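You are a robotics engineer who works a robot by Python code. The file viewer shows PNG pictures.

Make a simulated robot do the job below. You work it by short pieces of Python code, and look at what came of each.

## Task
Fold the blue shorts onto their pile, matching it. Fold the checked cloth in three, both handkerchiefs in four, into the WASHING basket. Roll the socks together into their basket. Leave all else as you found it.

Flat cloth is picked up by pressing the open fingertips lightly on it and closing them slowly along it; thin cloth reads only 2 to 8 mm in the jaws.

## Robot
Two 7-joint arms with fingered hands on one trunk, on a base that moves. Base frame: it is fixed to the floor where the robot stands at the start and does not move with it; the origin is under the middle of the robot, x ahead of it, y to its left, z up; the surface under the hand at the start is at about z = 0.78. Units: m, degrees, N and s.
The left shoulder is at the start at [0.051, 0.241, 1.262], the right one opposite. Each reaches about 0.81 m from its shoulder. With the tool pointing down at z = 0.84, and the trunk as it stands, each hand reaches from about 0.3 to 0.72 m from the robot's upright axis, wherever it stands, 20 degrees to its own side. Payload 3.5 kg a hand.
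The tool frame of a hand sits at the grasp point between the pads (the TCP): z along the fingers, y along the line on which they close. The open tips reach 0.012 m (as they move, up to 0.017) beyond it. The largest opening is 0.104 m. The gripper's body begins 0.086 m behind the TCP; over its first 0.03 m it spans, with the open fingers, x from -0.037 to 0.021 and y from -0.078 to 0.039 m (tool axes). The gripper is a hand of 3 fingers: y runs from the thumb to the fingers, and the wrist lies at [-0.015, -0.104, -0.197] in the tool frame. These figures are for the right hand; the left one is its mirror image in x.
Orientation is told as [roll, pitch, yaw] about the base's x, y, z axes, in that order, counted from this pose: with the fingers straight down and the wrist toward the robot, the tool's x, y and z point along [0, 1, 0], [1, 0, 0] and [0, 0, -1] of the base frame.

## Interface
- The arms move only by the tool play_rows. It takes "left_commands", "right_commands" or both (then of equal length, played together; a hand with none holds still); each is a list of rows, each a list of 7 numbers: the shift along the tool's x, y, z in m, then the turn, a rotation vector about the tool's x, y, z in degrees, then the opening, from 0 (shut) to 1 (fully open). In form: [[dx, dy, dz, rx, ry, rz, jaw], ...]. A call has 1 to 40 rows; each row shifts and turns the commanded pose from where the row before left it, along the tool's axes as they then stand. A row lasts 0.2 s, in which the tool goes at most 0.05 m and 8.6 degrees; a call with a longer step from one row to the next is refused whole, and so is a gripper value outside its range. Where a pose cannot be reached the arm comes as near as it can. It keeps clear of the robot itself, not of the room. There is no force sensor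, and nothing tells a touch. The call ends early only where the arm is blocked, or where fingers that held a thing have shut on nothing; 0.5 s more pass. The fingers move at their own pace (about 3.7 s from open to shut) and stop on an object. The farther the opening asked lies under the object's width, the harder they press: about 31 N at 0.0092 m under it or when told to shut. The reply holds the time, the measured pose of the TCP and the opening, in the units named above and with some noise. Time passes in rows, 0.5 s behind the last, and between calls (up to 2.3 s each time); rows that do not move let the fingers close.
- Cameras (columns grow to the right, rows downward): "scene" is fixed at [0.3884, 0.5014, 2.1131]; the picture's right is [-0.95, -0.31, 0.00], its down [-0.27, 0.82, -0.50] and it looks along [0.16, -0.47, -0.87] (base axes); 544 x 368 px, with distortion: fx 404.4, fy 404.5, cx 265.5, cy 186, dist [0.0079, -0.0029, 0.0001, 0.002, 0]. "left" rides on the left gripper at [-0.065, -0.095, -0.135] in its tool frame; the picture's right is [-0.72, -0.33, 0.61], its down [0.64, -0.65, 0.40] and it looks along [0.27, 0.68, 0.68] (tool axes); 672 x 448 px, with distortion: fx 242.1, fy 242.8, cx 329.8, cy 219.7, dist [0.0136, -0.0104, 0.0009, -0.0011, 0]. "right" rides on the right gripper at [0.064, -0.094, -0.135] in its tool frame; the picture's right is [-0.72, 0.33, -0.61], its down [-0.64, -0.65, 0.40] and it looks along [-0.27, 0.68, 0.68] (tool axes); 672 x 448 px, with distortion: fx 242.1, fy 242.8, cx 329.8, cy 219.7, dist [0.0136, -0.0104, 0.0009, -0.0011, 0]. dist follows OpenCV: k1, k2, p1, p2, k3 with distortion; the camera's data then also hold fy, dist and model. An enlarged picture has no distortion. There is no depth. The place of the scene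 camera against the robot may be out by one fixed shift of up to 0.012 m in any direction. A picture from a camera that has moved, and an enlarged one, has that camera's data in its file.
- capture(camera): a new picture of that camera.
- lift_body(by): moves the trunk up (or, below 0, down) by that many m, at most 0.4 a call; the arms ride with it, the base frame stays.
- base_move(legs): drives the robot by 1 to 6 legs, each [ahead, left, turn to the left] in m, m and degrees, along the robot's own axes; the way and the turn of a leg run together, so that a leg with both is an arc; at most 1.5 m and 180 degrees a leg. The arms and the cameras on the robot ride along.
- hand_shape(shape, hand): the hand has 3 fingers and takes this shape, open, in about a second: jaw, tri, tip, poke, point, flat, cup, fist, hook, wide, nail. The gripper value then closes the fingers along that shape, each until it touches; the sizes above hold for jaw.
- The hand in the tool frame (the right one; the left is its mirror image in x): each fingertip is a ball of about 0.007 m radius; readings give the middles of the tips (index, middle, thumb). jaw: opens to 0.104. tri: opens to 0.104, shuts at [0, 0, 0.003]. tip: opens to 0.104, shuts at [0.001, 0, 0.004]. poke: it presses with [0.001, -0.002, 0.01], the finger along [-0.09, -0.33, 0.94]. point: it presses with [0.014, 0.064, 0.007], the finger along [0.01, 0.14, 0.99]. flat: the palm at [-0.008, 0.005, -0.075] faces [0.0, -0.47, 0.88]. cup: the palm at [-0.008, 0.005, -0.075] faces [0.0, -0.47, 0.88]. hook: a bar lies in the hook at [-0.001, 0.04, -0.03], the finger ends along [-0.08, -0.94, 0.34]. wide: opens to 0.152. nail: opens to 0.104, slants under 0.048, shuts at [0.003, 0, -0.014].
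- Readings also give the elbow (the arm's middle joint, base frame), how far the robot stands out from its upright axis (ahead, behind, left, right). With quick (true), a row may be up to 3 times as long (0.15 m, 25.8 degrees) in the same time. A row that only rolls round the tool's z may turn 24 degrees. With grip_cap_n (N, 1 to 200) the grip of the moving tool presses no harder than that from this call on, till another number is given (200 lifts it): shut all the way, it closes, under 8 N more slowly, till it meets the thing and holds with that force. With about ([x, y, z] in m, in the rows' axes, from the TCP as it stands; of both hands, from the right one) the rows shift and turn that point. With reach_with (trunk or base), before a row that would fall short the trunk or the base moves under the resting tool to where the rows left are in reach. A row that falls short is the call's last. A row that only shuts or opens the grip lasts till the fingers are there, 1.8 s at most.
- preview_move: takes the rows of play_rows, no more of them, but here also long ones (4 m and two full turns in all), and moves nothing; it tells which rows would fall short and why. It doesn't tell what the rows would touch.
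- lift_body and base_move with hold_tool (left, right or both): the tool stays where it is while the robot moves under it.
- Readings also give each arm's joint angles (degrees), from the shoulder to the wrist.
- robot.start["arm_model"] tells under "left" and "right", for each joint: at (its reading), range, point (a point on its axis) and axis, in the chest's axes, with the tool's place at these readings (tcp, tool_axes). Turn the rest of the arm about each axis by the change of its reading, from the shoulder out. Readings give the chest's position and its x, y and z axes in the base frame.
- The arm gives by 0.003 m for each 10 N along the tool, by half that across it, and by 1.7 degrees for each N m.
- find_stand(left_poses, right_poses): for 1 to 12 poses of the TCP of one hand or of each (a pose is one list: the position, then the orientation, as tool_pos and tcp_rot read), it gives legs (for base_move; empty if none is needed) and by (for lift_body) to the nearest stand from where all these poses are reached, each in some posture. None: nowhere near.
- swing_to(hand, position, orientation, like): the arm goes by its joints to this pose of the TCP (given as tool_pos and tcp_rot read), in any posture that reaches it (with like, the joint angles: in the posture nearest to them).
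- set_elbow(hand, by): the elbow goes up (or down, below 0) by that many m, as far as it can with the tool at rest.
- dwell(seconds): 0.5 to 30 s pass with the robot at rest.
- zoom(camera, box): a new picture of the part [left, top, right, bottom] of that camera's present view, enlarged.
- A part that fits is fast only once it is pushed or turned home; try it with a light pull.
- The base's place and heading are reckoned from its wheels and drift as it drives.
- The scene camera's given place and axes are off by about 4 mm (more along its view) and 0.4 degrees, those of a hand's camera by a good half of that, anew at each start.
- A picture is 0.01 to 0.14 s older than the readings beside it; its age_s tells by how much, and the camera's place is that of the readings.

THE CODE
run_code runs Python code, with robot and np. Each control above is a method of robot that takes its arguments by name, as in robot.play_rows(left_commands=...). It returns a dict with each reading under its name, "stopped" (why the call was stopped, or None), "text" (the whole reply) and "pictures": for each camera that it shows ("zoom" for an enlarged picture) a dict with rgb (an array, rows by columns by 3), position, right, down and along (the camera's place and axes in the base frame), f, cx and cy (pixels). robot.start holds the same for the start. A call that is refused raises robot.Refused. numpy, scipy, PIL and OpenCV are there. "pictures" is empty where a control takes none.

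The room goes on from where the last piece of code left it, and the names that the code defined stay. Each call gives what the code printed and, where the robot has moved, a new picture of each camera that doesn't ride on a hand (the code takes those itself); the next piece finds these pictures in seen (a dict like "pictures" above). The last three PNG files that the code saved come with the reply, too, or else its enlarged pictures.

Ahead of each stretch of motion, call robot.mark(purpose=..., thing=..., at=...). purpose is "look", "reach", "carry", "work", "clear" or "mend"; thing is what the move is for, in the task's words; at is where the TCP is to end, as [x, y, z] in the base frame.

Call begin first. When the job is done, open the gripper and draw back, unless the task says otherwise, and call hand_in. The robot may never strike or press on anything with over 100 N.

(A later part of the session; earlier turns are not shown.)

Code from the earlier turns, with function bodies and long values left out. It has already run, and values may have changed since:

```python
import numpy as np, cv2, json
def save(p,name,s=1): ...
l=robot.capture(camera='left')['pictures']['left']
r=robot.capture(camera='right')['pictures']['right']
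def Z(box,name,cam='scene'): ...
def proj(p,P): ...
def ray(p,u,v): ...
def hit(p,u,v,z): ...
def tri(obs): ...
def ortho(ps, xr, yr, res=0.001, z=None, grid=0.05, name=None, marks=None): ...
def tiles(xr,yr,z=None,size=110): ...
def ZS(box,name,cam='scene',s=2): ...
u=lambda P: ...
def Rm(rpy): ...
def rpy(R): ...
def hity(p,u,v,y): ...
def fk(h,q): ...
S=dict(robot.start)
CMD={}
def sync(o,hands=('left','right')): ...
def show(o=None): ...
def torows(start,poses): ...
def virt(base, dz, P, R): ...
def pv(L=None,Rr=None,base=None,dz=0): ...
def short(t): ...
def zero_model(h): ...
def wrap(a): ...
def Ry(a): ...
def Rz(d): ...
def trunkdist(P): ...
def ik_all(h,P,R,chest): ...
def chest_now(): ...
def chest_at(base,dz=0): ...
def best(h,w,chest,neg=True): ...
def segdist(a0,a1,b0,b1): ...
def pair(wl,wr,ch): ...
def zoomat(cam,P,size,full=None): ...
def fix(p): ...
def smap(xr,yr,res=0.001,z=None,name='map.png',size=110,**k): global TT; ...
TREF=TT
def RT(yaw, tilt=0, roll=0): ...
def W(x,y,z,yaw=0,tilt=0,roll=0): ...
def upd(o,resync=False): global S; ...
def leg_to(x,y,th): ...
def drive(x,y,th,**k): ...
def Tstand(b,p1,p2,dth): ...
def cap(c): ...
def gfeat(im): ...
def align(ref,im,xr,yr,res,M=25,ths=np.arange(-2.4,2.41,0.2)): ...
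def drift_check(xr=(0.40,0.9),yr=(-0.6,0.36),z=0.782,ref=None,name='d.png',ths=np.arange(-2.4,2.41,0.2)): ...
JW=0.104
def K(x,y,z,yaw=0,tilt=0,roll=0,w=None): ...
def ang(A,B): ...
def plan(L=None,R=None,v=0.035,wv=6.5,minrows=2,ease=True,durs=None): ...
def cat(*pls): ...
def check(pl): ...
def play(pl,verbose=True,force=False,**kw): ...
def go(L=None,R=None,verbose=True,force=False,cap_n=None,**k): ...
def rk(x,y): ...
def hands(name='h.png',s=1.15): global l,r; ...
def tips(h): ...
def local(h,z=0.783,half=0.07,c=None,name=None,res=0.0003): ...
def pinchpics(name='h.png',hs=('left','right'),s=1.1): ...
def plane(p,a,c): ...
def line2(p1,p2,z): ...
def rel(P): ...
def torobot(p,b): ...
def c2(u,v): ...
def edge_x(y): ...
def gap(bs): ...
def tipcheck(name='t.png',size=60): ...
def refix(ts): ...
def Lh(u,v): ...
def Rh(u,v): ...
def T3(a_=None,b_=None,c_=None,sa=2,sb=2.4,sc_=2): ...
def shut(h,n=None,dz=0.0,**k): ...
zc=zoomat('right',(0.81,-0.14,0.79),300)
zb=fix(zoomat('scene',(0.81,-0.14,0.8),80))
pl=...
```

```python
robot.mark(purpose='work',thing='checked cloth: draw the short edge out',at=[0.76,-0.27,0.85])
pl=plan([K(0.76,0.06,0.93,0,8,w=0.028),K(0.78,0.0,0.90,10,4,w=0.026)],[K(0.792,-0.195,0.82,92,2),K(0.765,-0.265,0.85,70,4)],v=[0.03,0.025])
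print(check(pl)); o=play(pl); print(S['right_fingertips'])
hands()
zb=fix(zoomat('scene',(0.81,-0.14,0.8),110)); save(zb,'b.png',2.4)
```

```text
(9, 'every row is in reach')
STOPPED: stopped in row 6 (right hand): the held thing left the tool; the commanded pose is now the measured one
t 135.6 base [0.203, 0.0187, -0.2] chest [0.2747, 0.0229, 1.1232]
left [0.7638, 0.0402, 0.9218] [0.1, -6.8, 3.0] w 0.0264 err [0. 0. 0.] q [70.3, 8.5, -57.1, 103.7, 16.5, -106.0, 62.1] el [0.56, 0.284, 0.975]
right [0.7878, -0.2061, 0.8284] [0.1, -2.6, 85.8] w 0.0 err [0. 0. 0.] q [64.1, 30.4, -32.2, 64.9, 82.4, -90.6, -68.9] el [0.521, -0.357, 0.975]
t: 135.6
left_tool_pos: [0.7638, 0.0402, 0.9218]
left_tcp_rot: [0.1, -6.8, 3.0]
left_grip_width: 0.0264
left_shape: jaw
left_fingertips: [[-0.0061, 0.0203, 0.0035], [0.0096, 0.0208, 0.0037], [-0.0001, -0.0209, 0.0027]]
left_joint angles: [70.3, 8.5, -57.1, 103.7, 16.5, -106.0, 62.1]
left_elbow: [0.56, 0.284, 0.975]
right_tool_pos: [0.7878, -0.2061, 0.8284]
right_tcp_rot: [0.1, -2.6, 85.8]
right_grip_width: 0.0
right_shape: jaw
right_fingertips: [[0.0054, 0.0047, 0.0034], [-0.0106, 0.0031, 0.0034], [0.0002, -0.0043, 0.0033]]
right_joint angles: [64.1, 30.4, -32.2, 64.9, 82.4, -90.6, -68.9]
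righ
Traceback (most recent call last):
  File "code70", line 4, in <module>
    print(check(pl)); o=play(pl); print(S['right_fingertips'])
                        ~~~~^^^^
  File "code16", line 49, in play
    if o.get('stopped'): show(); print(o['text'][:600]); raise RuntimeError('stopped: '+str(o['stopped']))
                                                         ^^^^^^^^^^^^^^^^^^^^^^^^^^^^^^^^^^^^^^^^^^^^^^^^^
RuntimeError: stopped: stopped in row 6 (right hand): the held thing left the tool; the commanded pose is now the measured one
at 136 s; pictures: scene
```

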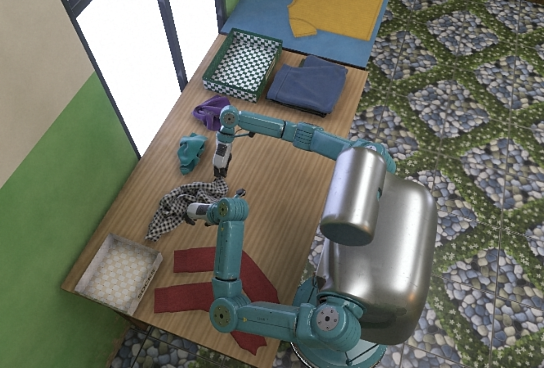

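```python
CMD['right'][2]=0.0
hands()
pinchpics('a.png',('right',))
zb=fix(zoomat('scene',(0.81,-0.16,0.8),80)); save(zb,'b.png',2.4)
```

```text
at 136 s; pictures: h.png, a.png, b.png
```

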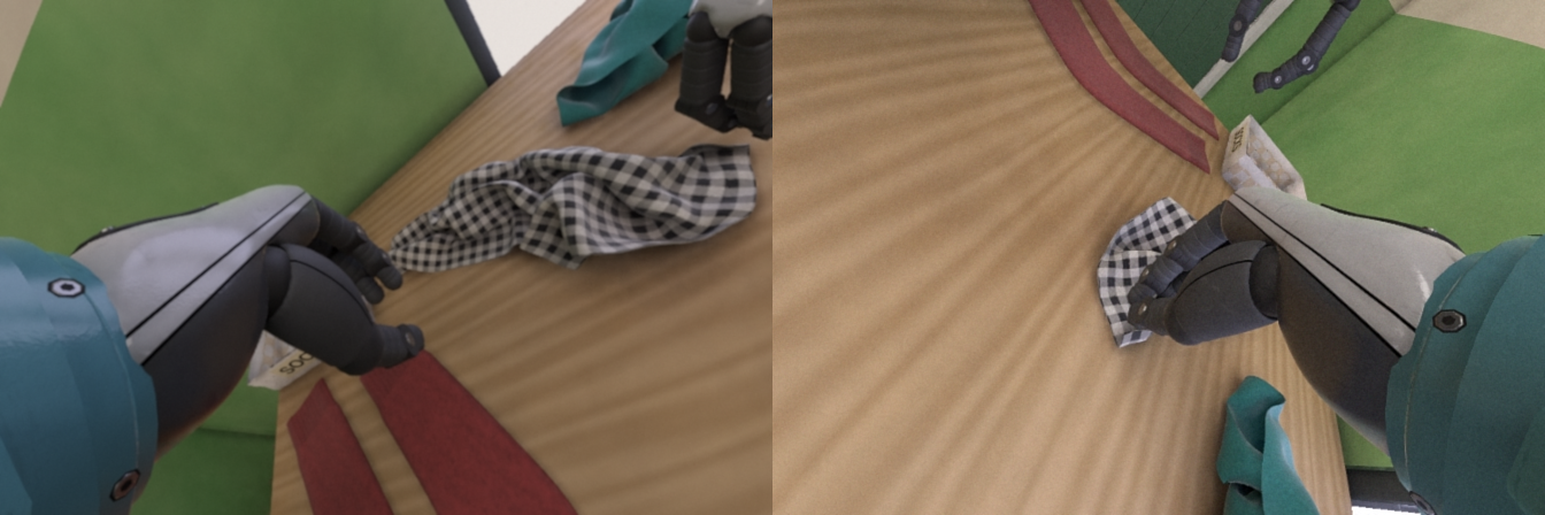

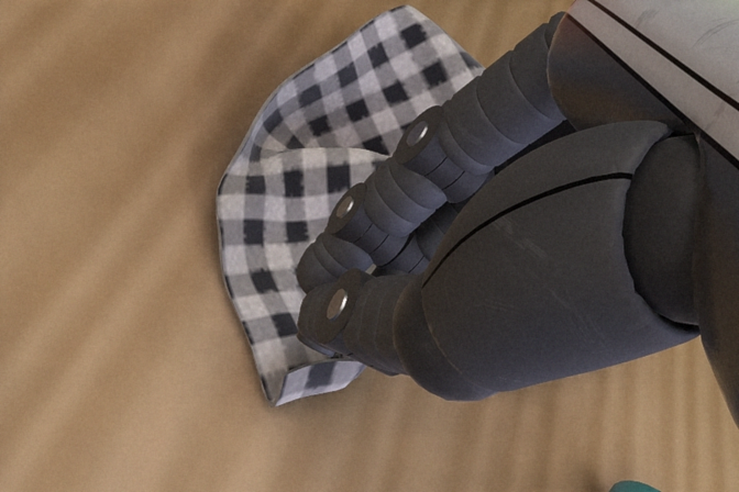

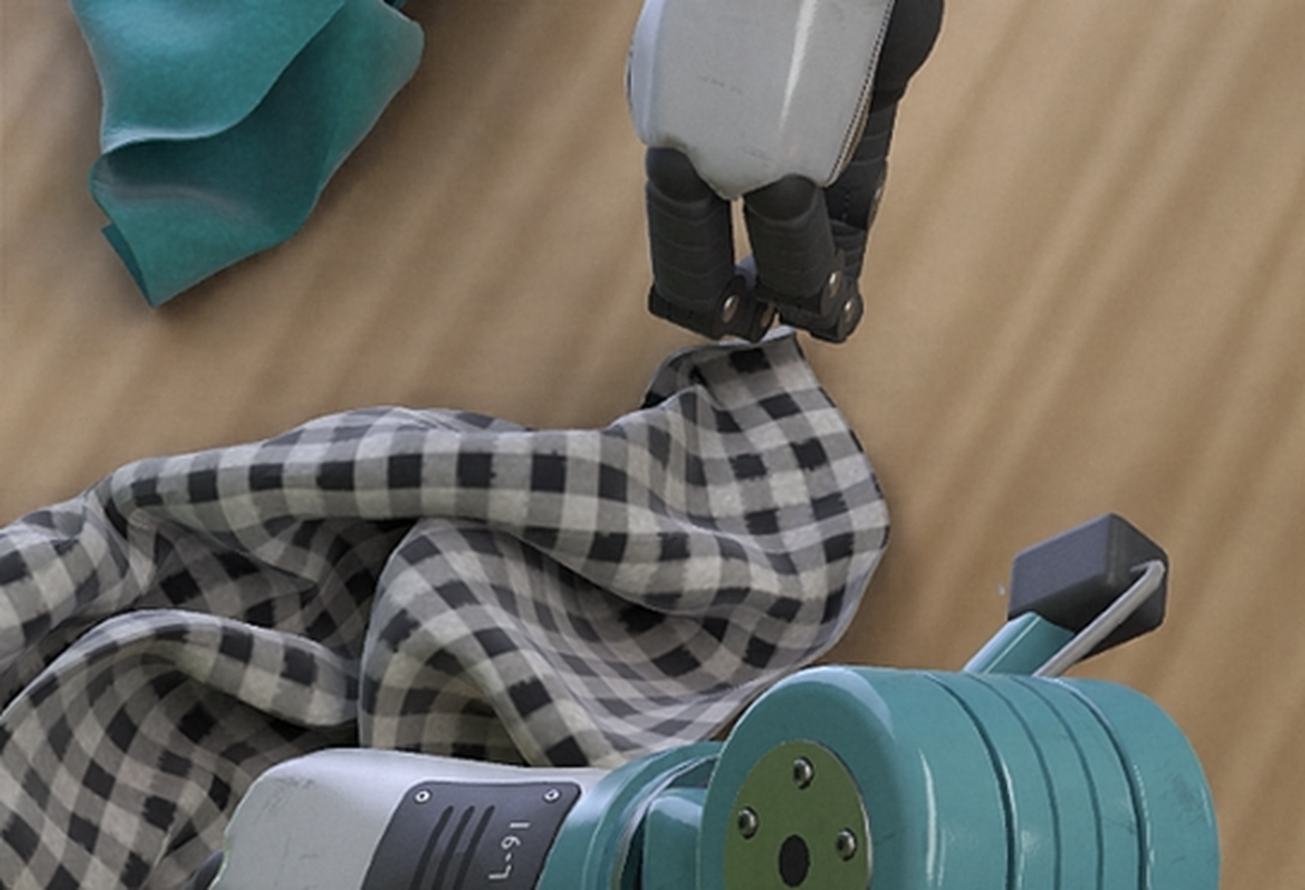

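```python
zc=robot.zoom(camera='right',box=[260,230,380,320])['pictures']['zoom']; save(zc,'c.png',1.5)
za=robot.zoom(camera='left',box=[545,90,672,190])['pictures']['zoom']; save(za,'a.png',1.5)
```

```text
at 136 s; pictures: c.png, a.png
```

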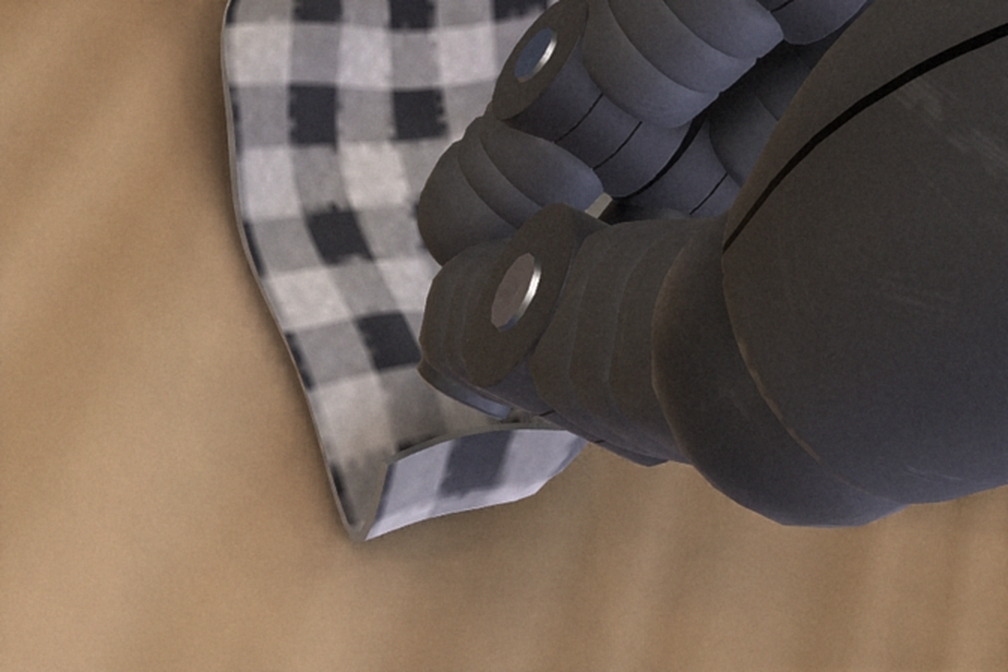

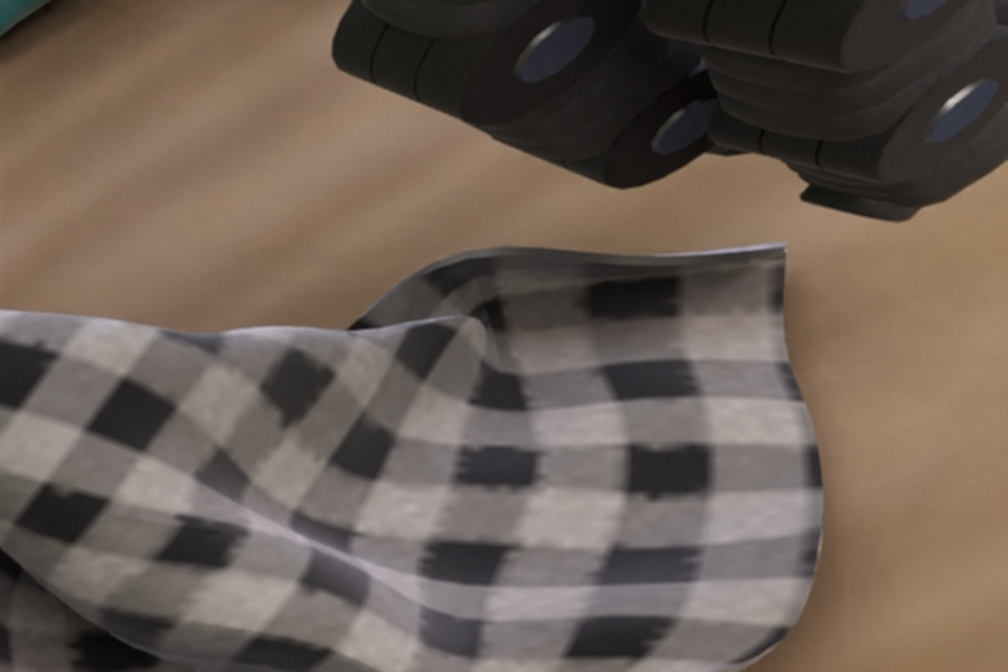

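```python
print('tip',T3((785,245),(795,332),(390,462),1.5,2.4,1.5))
print('edge',T3((620,252),None,(500,428),1.5,2.4,1.5))
print('fold end',T3((785,290),(800,350),(360,540),1.5,2.4,1.5))
print('sq',T3((665,380),(780,402),(392,342),1.5,2.4,1.5),T3((668,470),(748,466),(338,232),1.5,2.4,1.5))
print('ridge',T3((470,318),(700,388),None,1.5,2.4,1.5))
print('hem',T3((822,480),(885,520),(240,230),1.5,2.4,1.5))
```

```text
tip (array([ 0.7965, -0.2114,  0.794 ]), array([2. , 0.5, 1.9]))
edge (array([ 0.8064, -0.2023,  0.7969]), array([2., 2.]))
fold end (array([ 0.7992, -0.2148,  0.7816]), array([3. , 1.8, 4.7]))
sq (array([ 0.7941, -0.1954,  0.7879]), array([3. , 1. , 2.3])) (array([ 0.7891, -0.1833,  0.7828]), array([7. , 8.3, 2. ]))
ridge (array([ 0.8143, -0.1944,  0.7868]), array([0.2, 0.2]))
hem (array([ 0.771 , -0.1874,  0.7788]), array([ 6.2, 10.3,  5.9]))
at 136 s; pictures: none, as the robot has not moved
```

```python
robot.mark(purpose='mend',thing='checked cloth: pinch its right corner',at=[0.808,-0.205,0.792])
def pinch(hs,shift=None,cap_n=16,rise=0.002):
    hs=[hs] if isinstance(hs,str) else hs
    ks={}
    for h in hs:
        P,R,j=CMD[h]; s=np.zeros(3) if not shift or h not in shift else R[:,1]*shift[h]*[1,1,0]
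        ks[h]=[(P+s,R,0.007/JW),(P+s+[0,0,rise],R,0.0),(P+s+[0,0,rise],R,0.0)]
    n=int(np.ceil((max(CMD[h][2] for h in hs)*JW-0.007)/0.004))
    o=go(ks.get('left'),ks.get('right'),durs=[n,2,1],ease=False,cap_n=cap_n)
    for h in hs: print(h,S[h+'_fingertips'])
    return o
pl=plan(R=[K(0.803,-0.196,0.815,106,2,w=0.036),K(0.805,-0.195,0.790,106,2)],v=[0.02,0.008],wv=7.5)
print(check(pl)); o=play(pl); print(tips('right')); pinchpics('a.png',('right',))
o=pinch('right',{'right':-0.010})
pinchpics('b.png',('right',))
za=robot.zoom(camera='left',box=[545,90,672,190])['pictures']['zoom']; save(za,'c.png',1.2)
```

```text
(12, 'every row is in reach')
t 138.3 base [0.203, 0.0187, -0.2] chest [0.2743, 0.0228, 1.1234]
left [0.7633, 0.04, 0.9221] [0.1, -6.8, 2.8] w 0.0267 err [-0.5 -0.2  0.3] q [70.3, 8.6, -57.1, 103.7, 16.5, -105.9, 61.9] el [0.56, 0.284, 0.975]
right [0.8046, -0.1952, 0.7918] [-0.1, -2.2, 105.9] w 0.0368 err [-0.4 -0.2  1.8] q [78.0, 16.4, -39.1, 27.0, 79.8, -96.7, -103.4] el [0.573, -0.286, 1.021]
[[ 0.7923 -0.1725  0.7889]
 [ 0.8082 -0.1681  0.7901]
 [ 0.8109 -0.2205  0.7878]]
t 141.5 base [0.203, 0.0187, -0.2] chest [0.2747, 0.0227, 1.1232]
left [0.7637, 0.04, 0.9218] [0.1, -6.8, 2.8] w 0.0267 err [-0.1 -0.2  0. ] q [70.3, 8.6, -57.1, 103.7, 16.5, -105.9, 61.9] el [0.56, 0.284, 0.975]
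right [0.8075, -0.2052, 0.7917] [0.0, -2.1, 105.9] w 0.007 err [-0.3 -0.6 -0.3] q [81.0, 14.9, -39.5, 19.2, 79.1, -96.7, -108.0] el [0.579, -0.278, 1.035]
right [[0.0064, 0.008, 0.0032], [-0.0105, 0.0071, 0.0024], [0.0009, -0.0047, -0.0006]]
at 142 s; pictures: scene, a.png, b.png, c.png
```

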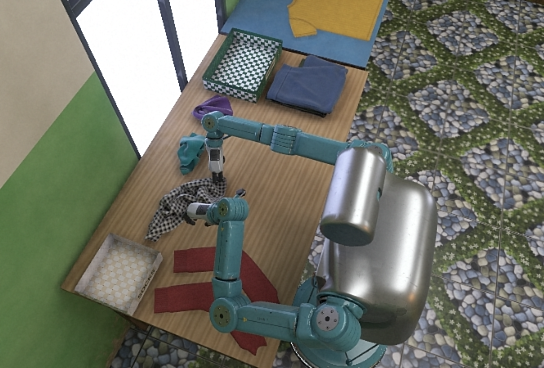

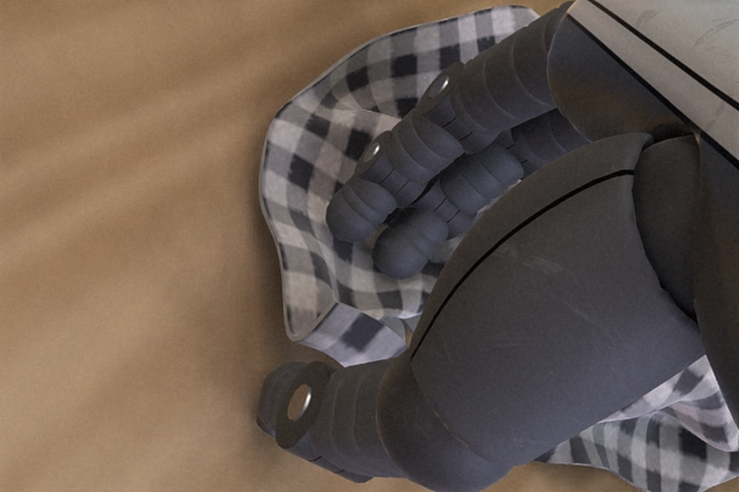

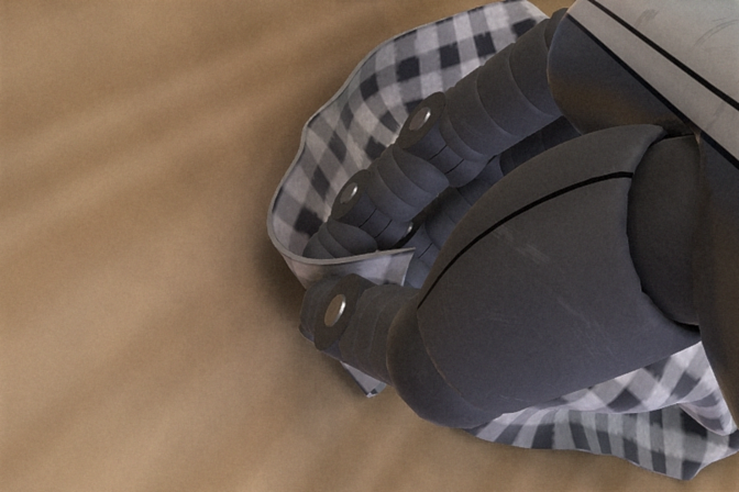

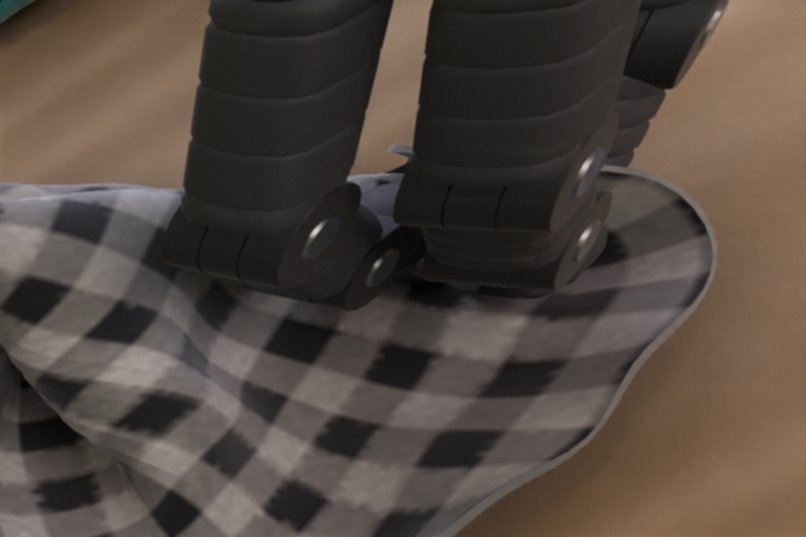

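```python
robot.mark(purpose='work',thing='checked cloth: draw the short edge out',at=[0.77,-0.285,0.85])
pl=plan(R=[K(0.80,-0.215,0.82,95,2),K(0.77,-0.285,0.85,65,4)],v=0.02)
print(check(pl)); o=play(pl); print(S['right_fingertips'])
hands()
za=zoomat('left',(0.80,-0.09,0.79),260); save(za,'a.png',1.8)
```

```text
(8, 'every row is in reach')
t 143.7 base [0.203, 0.0187, -0.2] chest [0.2746, 0.0227, 1.1237]
left [0.7637, 0.0401, 0.9216] [0.1, -6.8, 2.8] w 0.0267 err [-0.1 -0.1 -0.2] q [70.2, 8.6, -57.1, 103.7, 16.5, -105.8, 61.9] el [0.56, 0.284, 0.975]
right [0.7696, -0.2848, 0.8501] [0.2, -3.9, 64.9] w 0.0041 err [-0.4  0.2  0.1] q [53.7, 44.3, -23.4, 79.8, 84.2, -83.3, -52.0] el [0.464, -0.42, 0.971]
[[0.006, 0.0086, 0.0036], [-0.0103, 0.006, 0.0022], [-0.0002, -0.0039, 0.0014]]
at 145 s; pictures: scene, h.png, a.png
```

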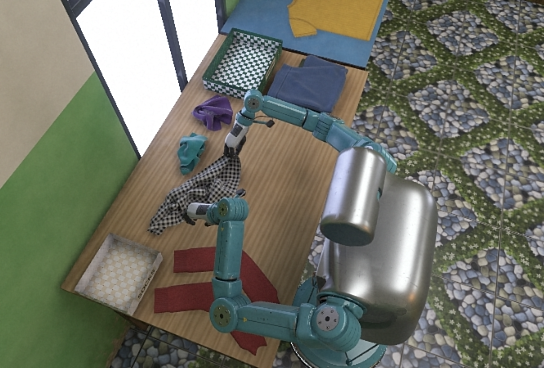

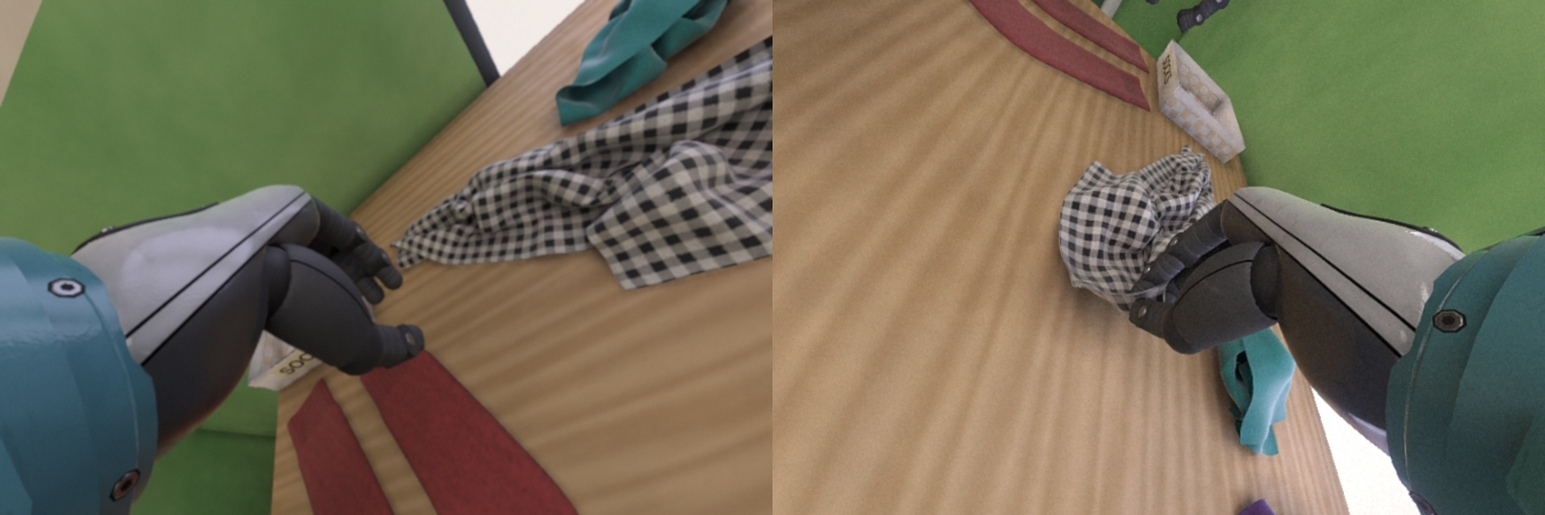

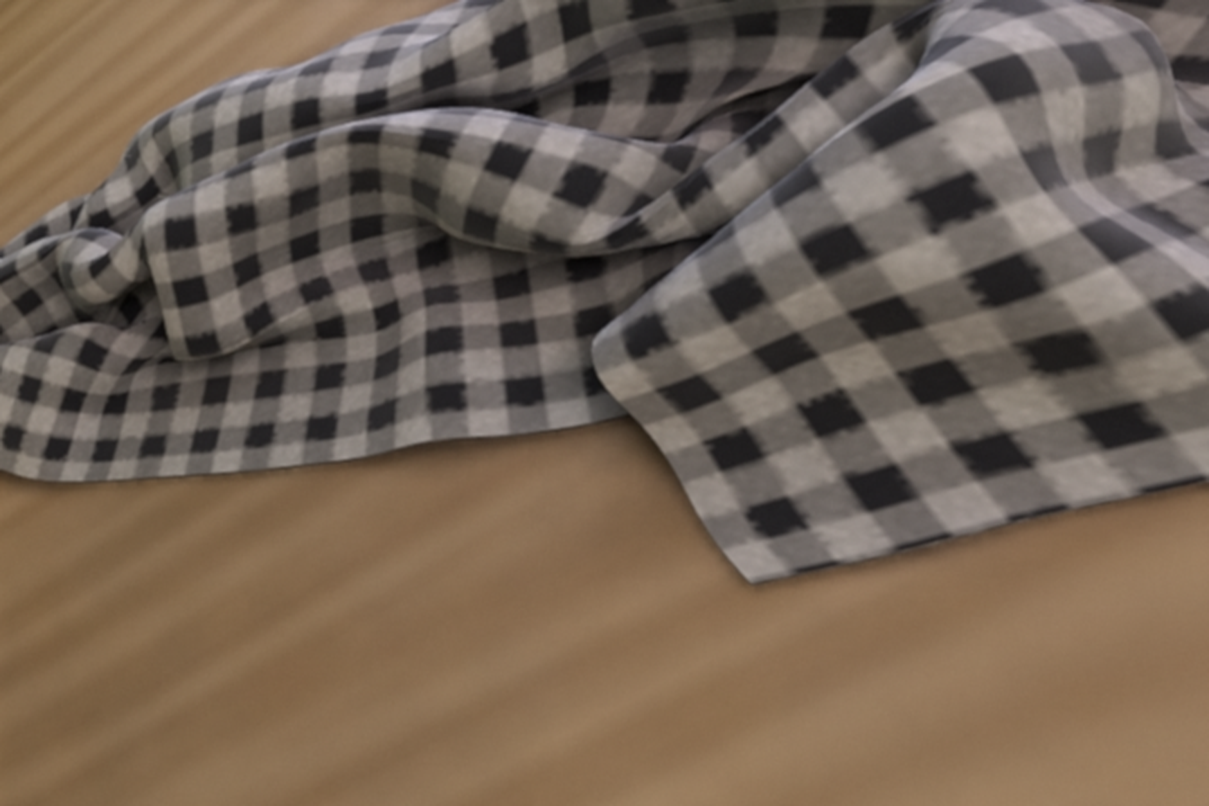

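```python
print(hit(za,752/1.8,583/1.8,0.782))
ortho([za],(0.74,0.88),(-0.17,-0.01),0.0002,0.782,name='a.png',grid=0.01);
```

```text
[ 0.7562 -0.0849  0.782 ]
at 145 s; pictures: a.png
```

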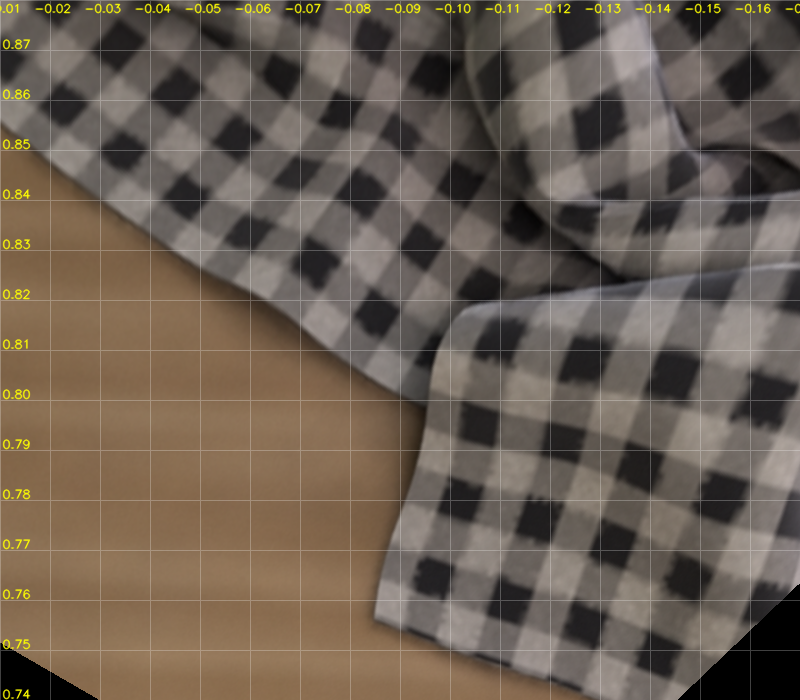

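```python
robot.mark(purpose='reach',thing='checked cloth, left corner',at=[0.762,-0.106,0.79])
pl=plan([K(0.762,-0.07,0.86,-55,3,w=0.038),K(0.762,-0.105,0.815,-84,1,w=0.038),K(0.762,-0.106,0.7898,-84,1)],v=[0.03,0.02,0.008],wv=7.5)
print(check(pl)); o=play(pl); print(tips('left')); pinchpics('a.png',('left',))
robot.mark(purpose='work',thing='checked cloth: pinch the left corner',at=[0.761,-0.096,0.792])
o=pinch('left',{'left':-0.010})
pinchpics('b.png',('left',))
```

```text
(17, 'every row is in reach')
t 149.4 base [0.2031, 0.0187, -0.2] chest [0.2742, 0.0227, 1.1239]
left [0.7617, -0.1062, 0.7924] [-0.1, -1.0, -84.2] w 0.0371 err [-0.3 -0.2  2.6] q [80.5, -6.2, -76.9, 46.8, 88.2, -55.5, -41.0] el [0.573, 0.203, 1.018]
right [0.7697, -0.2849, 0.8507] [0.1, -3.9, 65.0] w 0.0041 err [-0.3  0.1  0.7] q [53.8, 44.2, -23.4, 79.7, 84.2, -83.3, -52.1] el [0.464, -0.42, 0.971]
[[ 0.7579 -0.1336  0.7891]
 [ 0.7757 -0.1315  0.7886]
 [ 0.7596 -0.079   0.7893]]
t 152.5 base [0.2031, 0.0187, -0.2] chest [0.2748, 0.0227, 1.1231]
left [0.7605, -0.0961, 0.792] [-0.1, -1.0, -84.1] w 0.0081 err [-0.5 -0.   0.2] q [82.6, -3.1, -82.4, 50.6, 93.2, -52.9, -39.6] el [0.579, 0.218, 1.025]
right [0.7698, -0.2846, 0.8501] [0.2, -3.9, 65.0] w 0.0029 err [-0.2  0.4  0.1] q [53.9, 44.2, -23.4, 79.8, 84.2, -83.4, -52.0] el [0.464, -0.42, 0.971]
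left [[-0.0062, 0.0088, 0.0027], [0.0107, 0.0084, 0.0029], [-0.0018, -0.0051, 0.001]]
at 153 s; pictures: scene, a.png, b.png
```

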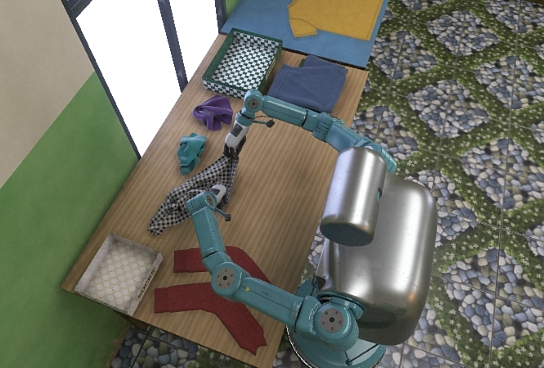

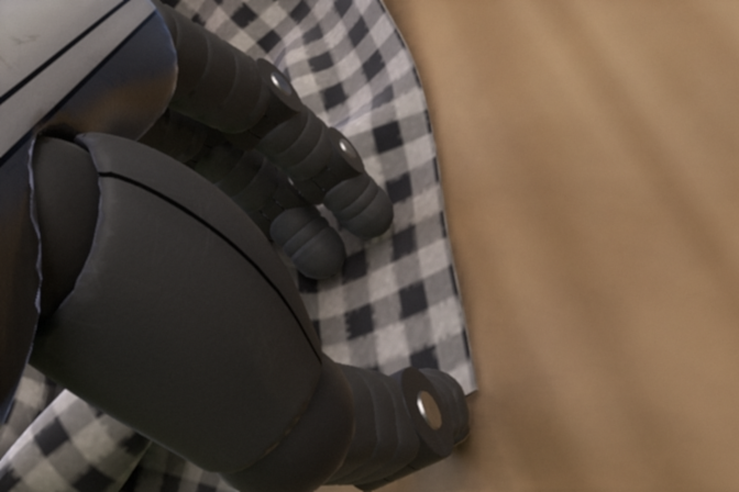

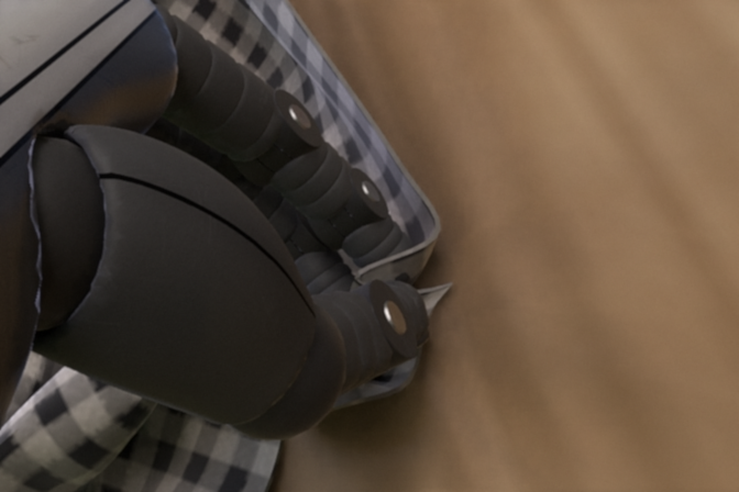

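```python
def KP(x,y,z,yaw=0,pitch=0,tilt=0,w=None):
    # pitch: whole hand swung forward about the base's y axis
    return (np.array([x,y,z],float),Ry(-np.radians(pitch))@RT(yaw,tilt),None if w is None else w/JW)
robot.mark(purpose='work',thing='checked cloth: lift it by two corners',at=[0.77,-0.06,1.25])
pl=plan([KP(0.765,-0.09,0.85,-78,3),KP(0.78,-0.06,1.0,-68,20),KP(0.78,-0.05,1.25,-62,45)],[KP(0.768,-0.275,0.87,62,3),KP(0.78,-0.25,1.0,58,20),KP(0.78,-0.24,1.25,56,45)],v=[0.02,0.028,0.03])
print(check(pl)); o=play(pl); print(S['left_fingertips'],S['right_fingertips'])
hands()
zb=fix(zoomat('scene',(0.8,-0.14,1.05),170)); save(zb,'b.png',2)
```

```text
(19, 'every row is in reach')
t 157.8 base [0.2031, 0.0187, -0.2] chest [0.2751, 0.0226, 1.1225]
left [0.7805, -0.05, 1.2497] [41.4, -19.5, -69.5] w 0.0041 err [ 0.5  0.  -0.3] q [127.7, 12.7, -74.8, 88.1, 64.6, -63.0, 10.2] el [0.561, 0.303, 1.256]
right [0.7803, -0.2399, 1.2498] [-39.9, -23.2, 64.7] w 0.0029 err [ 0.3  0.1 -0.2] q [91.2, 43.3, -18.3, 101.8, 72.7, -85.8, -27.8] el [0.521, -0.418, 1.104]
[[-0.0075, 0.0079, 0.0033], [0.0111, 0.0086, 0.0031], [-0.0018, -0.0058, 0.0005]] [[0.006, 0.0086, 0.0036], [-0.0103, 0.006, 0.0022], [-0.0001, -0.0035, 0.0008]]
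at 159 s; pictures: scene, h.png, b.png
```

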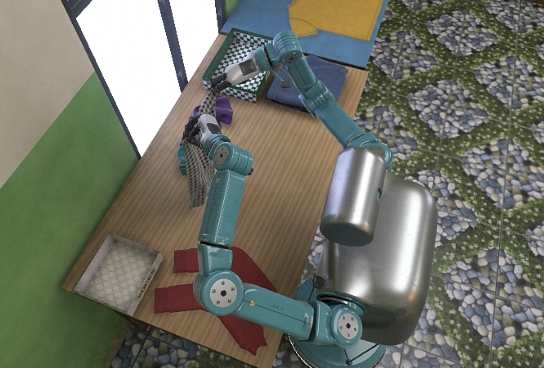

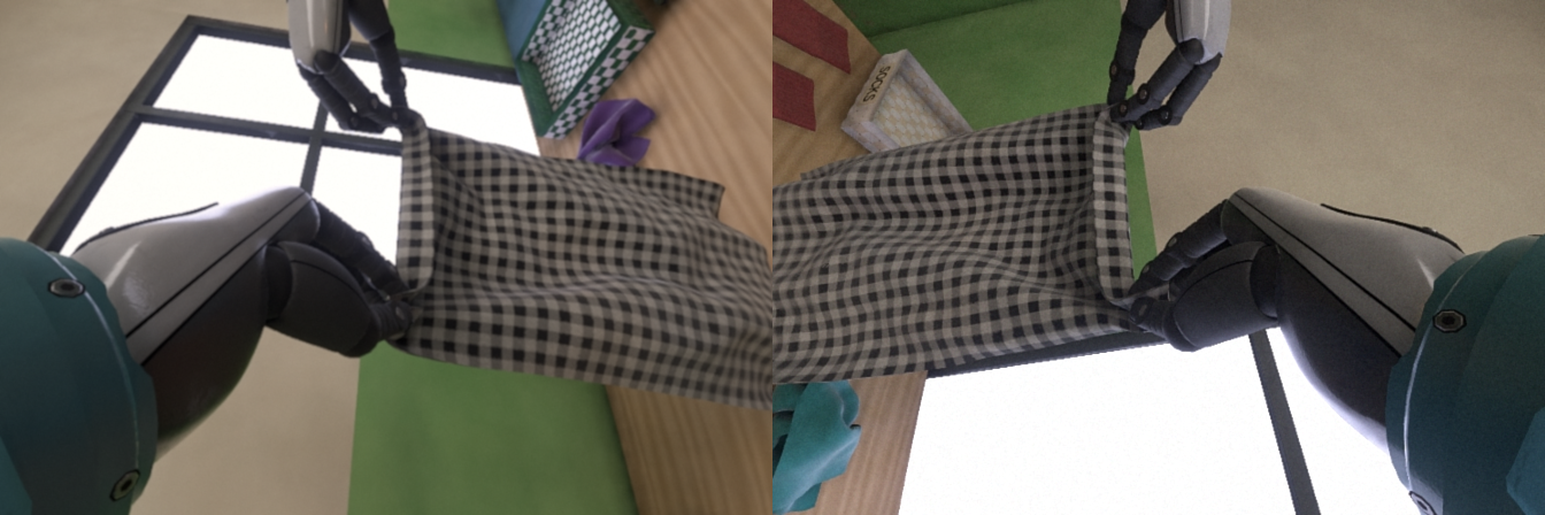

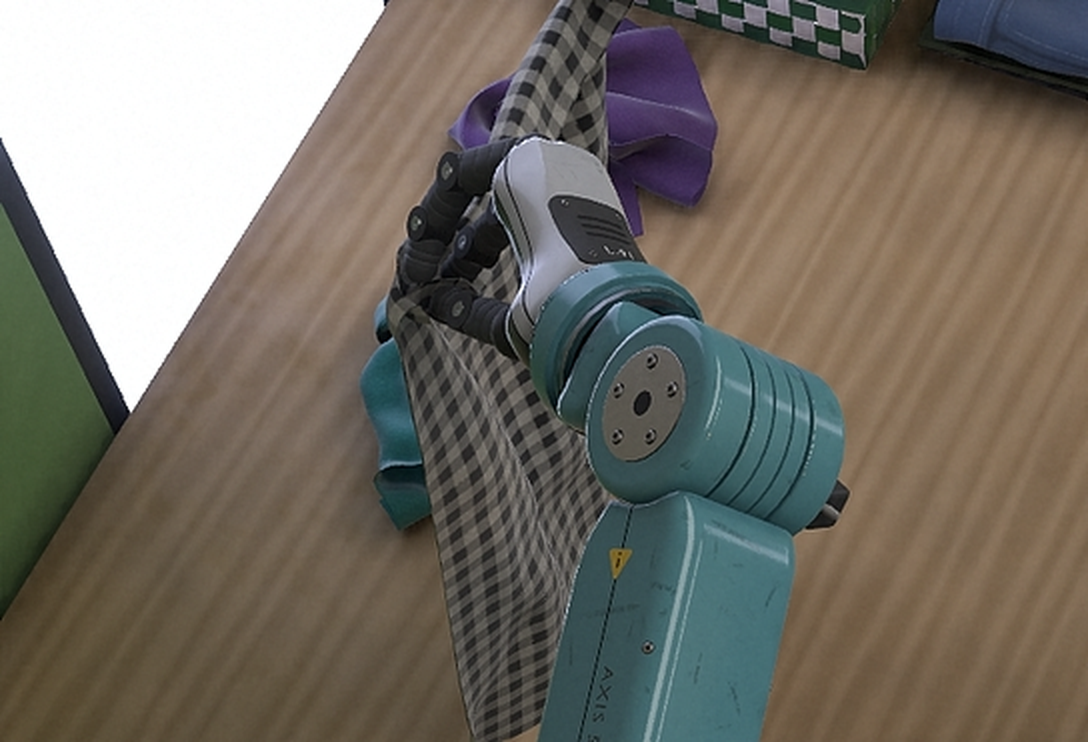

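```python
zb=fix(zoomat('scene',(0.8,-0.08,0.86),110)); save(zb,'b.png',2)
za=robot.zoom(camera='left',box=[480,110,672,380])['pictures']['zoom']; save(za,'a.png',1.6)
zc=robot.zoom(camera='right',box=[0,100,220,340])['pictures']['zoom']; save(zc,'c.png',1.6)
def hitx(p,u,v,x):
    d=ray(p,u,v); return p['position']+d*(x-p['position'][0])/d[0]
print([hitx(l,724/1.15,187/1.15,x).round(3) for x in(0.76,0.78,0.80)])
```

```text
[array([ 0.76 , -0.179,  0.957]), array([ 0.78 , -0.204,  0.915]), array([ 0.8  , -0.229,  0.872])]
at 161 s; pictures: b.png, a.png, c.png
```

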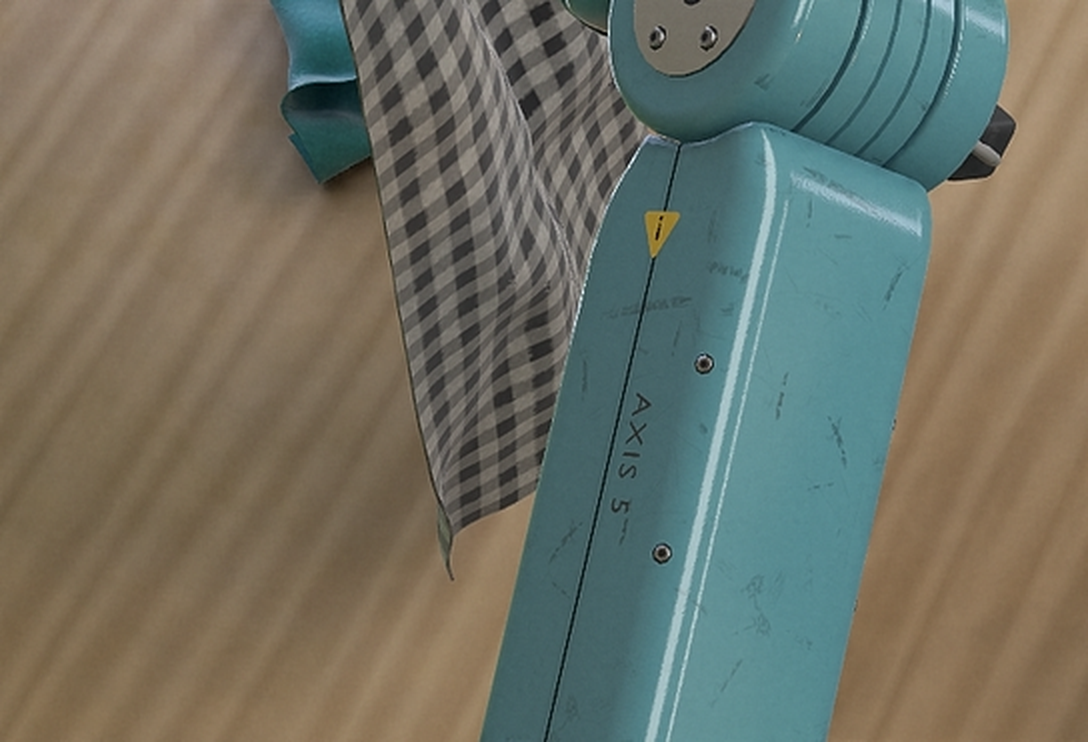

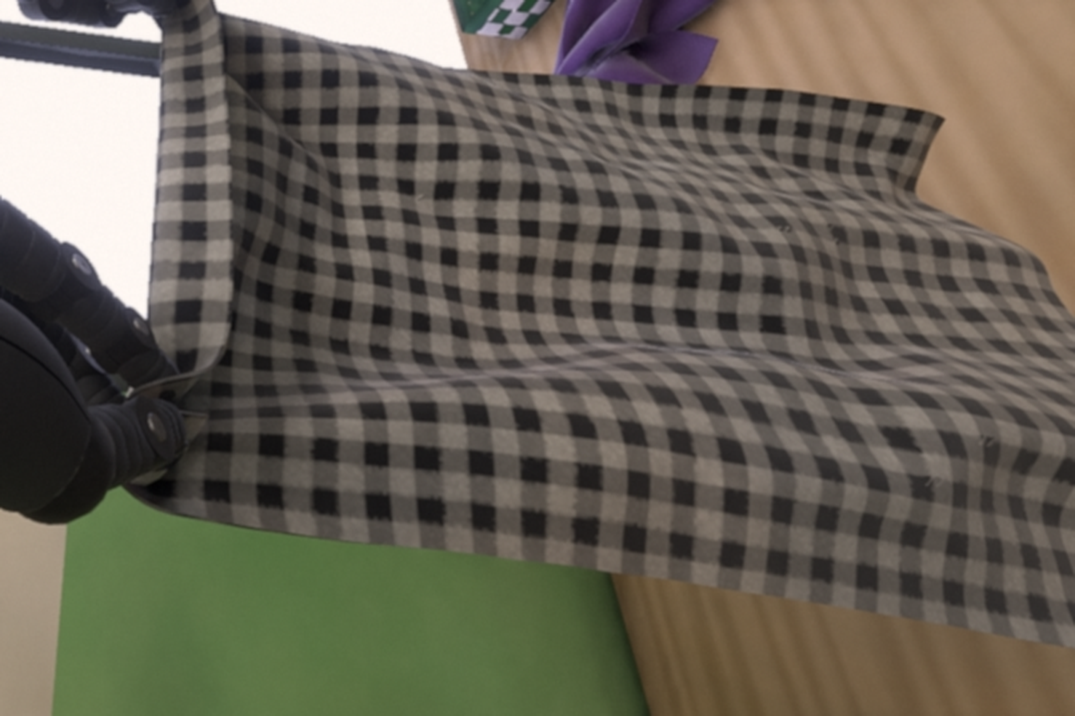

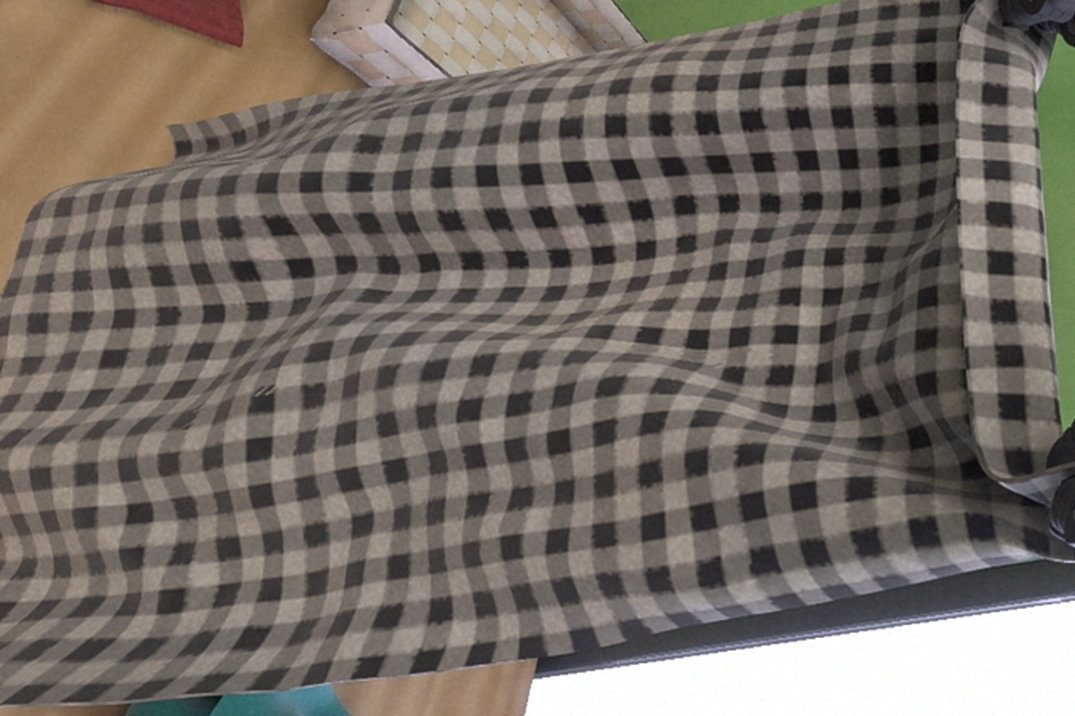

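```python
print('B',T3(None,(452,579),(168,125),1.6,2,1.6))
# D: left ray against the right camera's edge line
for x in(0.78,0.8,0.82):
    P=hitx(za,944/1.6,119/1.6,x); print(P.round(3),(proj(zc,P)*1.6).round())
```

```text
B (array([ 0.8054, -0.0049,  0.8609]), array([1., 1.]))
[ 0.78  -0.226  0.872] [-254.  655.]
[ 0.8   -0.253  0.824] [-337.  781.]
[ 0.82  -0.281  0.776] [-412.  897.]
at 161 s; pictures: none, as the robot has not moved
```

```python
ortho(refix(TREF),(0.75,1.1),(-1.0,-0.57),0.0005,0.783,name='a.png',grid=0.025);
ortho(refix(TREF),(0.75,1.1),(-1.0,-0.57),0.0005,0.855,name='b.png',grid=0.025);
def WK(k): return [*k[0],*rpy(k[1])]
ch=chest_at((0.205,-0.75,-2))
for x,z,pit in[(1.0,1.2,50),(0.99,1.2,60),(0.85,1.06,35),(0.975,0.93,35),(0.975,0.93,45),(0.85,0.83,10),(0.85,0.83,20)]:
    print(x,z,pit,[(round(best('left',WK(KP(x,-0.675,z,-y,pit)),ch)[0]),round(best('right',WK(KP(x-0.006,-0.865,z,y-4,pit)),ch)[0])) for y in(60,45)])
```

```text
1.0 1.2 50 [(33, 33), (43, 43)]
0.99 1.2 60 [(48, 49), (49, 50)]
0.85 1.06 35 [(43, 43), (38, 37)]
0.975 0.93 35 [(44, 44), (48, 48)]
0.975 0.93 45 [(50, 50), (50, 51)]
0.85 0.83 10 [(54, 55), (55, 56)]
0.85 0.83 20 [(57, 57), (52, 52)]
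at 161 s; pictures: a.png, b.png
```

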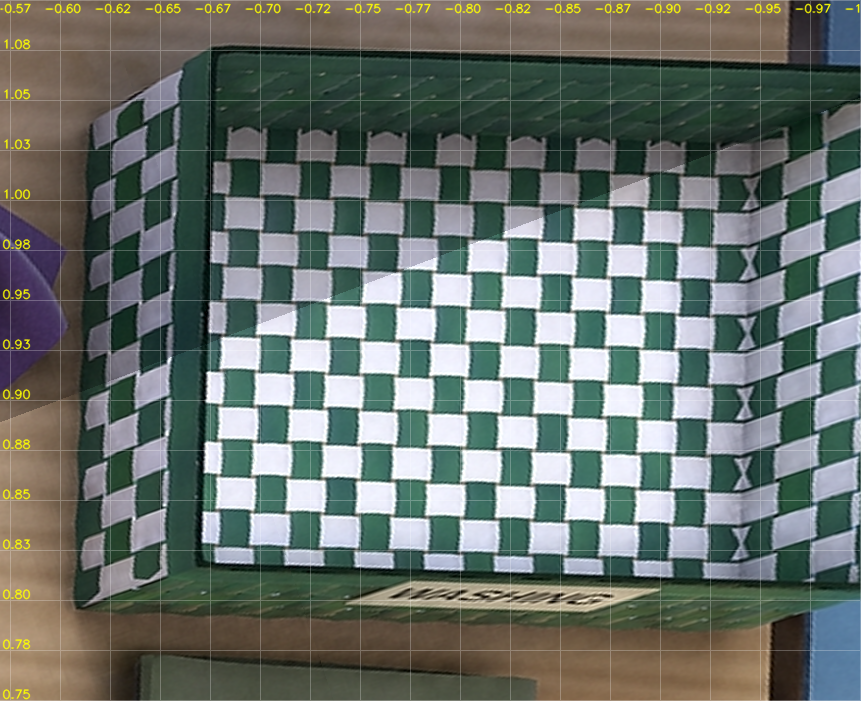

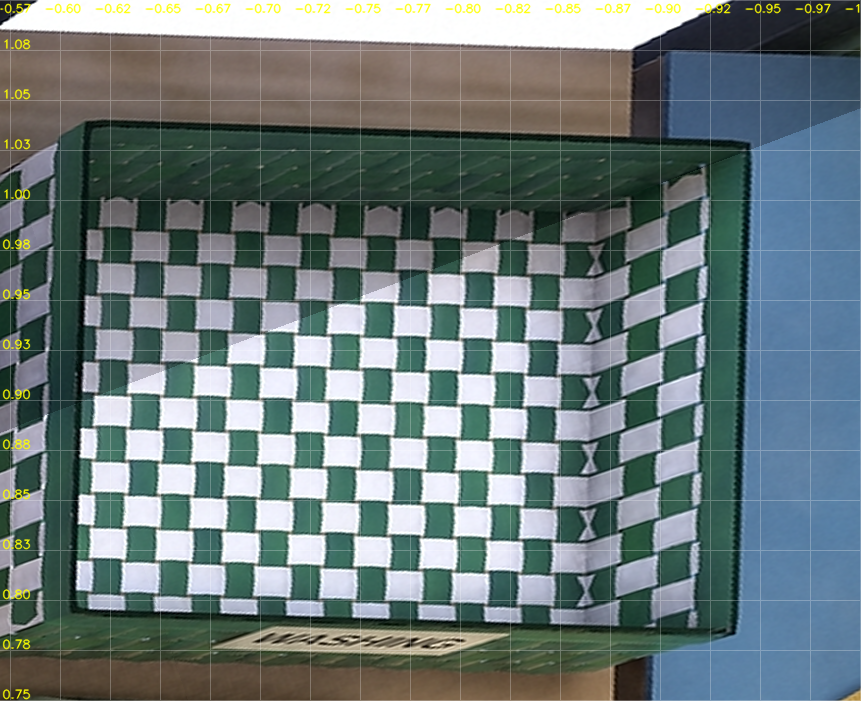

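```python
robot.mark(purpose='carry',thing='checked cloth to the WASHING basket',at=[0.98,-0.68,1.2])
pl=plan([KP(0.80,0.03,1.295,-60,52)],[KP(0.80,-0.16,1.295,56,52)],v=0.025)
print(check(pl)); o=play(pl,verbose=False)
o=drive(0.195,-0.70,-2)
tipcheck()
hands()
```

```text
(6, 'every row is in reach')
t 166.6 base [0.1978, -0.6674, -1.7] chest [0.2688, -0.6742, 1.1226]
left [0.794, -0.6817, 1.2949] [48.1, -23.2, -72.4] w 0.0041 err [0. 0. 0.] q [127.4, 24.4, -71.2, 92.6, 64.6, -60.5, 2.7] el [0.552, -0.342, 1.251]
right [0.789, -0.8715, 1.2947] [-46.6, -26.0, 65.8] w 0.0029 err [0. 0. 0.] q [99.2, 32.6, -26.2, 100.0, 61.4, -82.3, -22.7] el [0.539, -1.075, 1.132]
Traceback (most recent call last):
  File "code82", line 6, in <module>
    tipcheck()
    ~~~~~~~~^^
  File "code48", line 16, in tipcheck
    save(np.hstack(ims),name)
         ~~~~~~~~~^^^^^
ValueError: need at least one array to concatenate
at 167 s; pictures: scene
```

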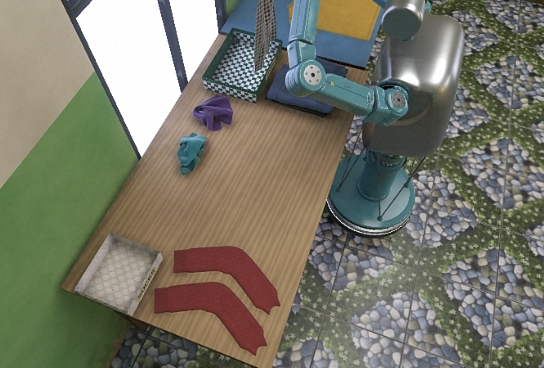

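```python
hands()
xr,yr=(0.7,1.1),(-1.0,-0.4)
ims=[ortho(p,xr,yr,0.001,0.855,grid=0) for p in (refix(TREF),l,r)]
for im in ims:
    for t in range(0,600,50): im[:,t]=im[:,t]//2+127
    for t in range(0,400,50): im[t]=im[t]//2+127
save(np.vstack(ims),'a.png')
```

```text
at 168 s; pictures: h.png, a.png
```

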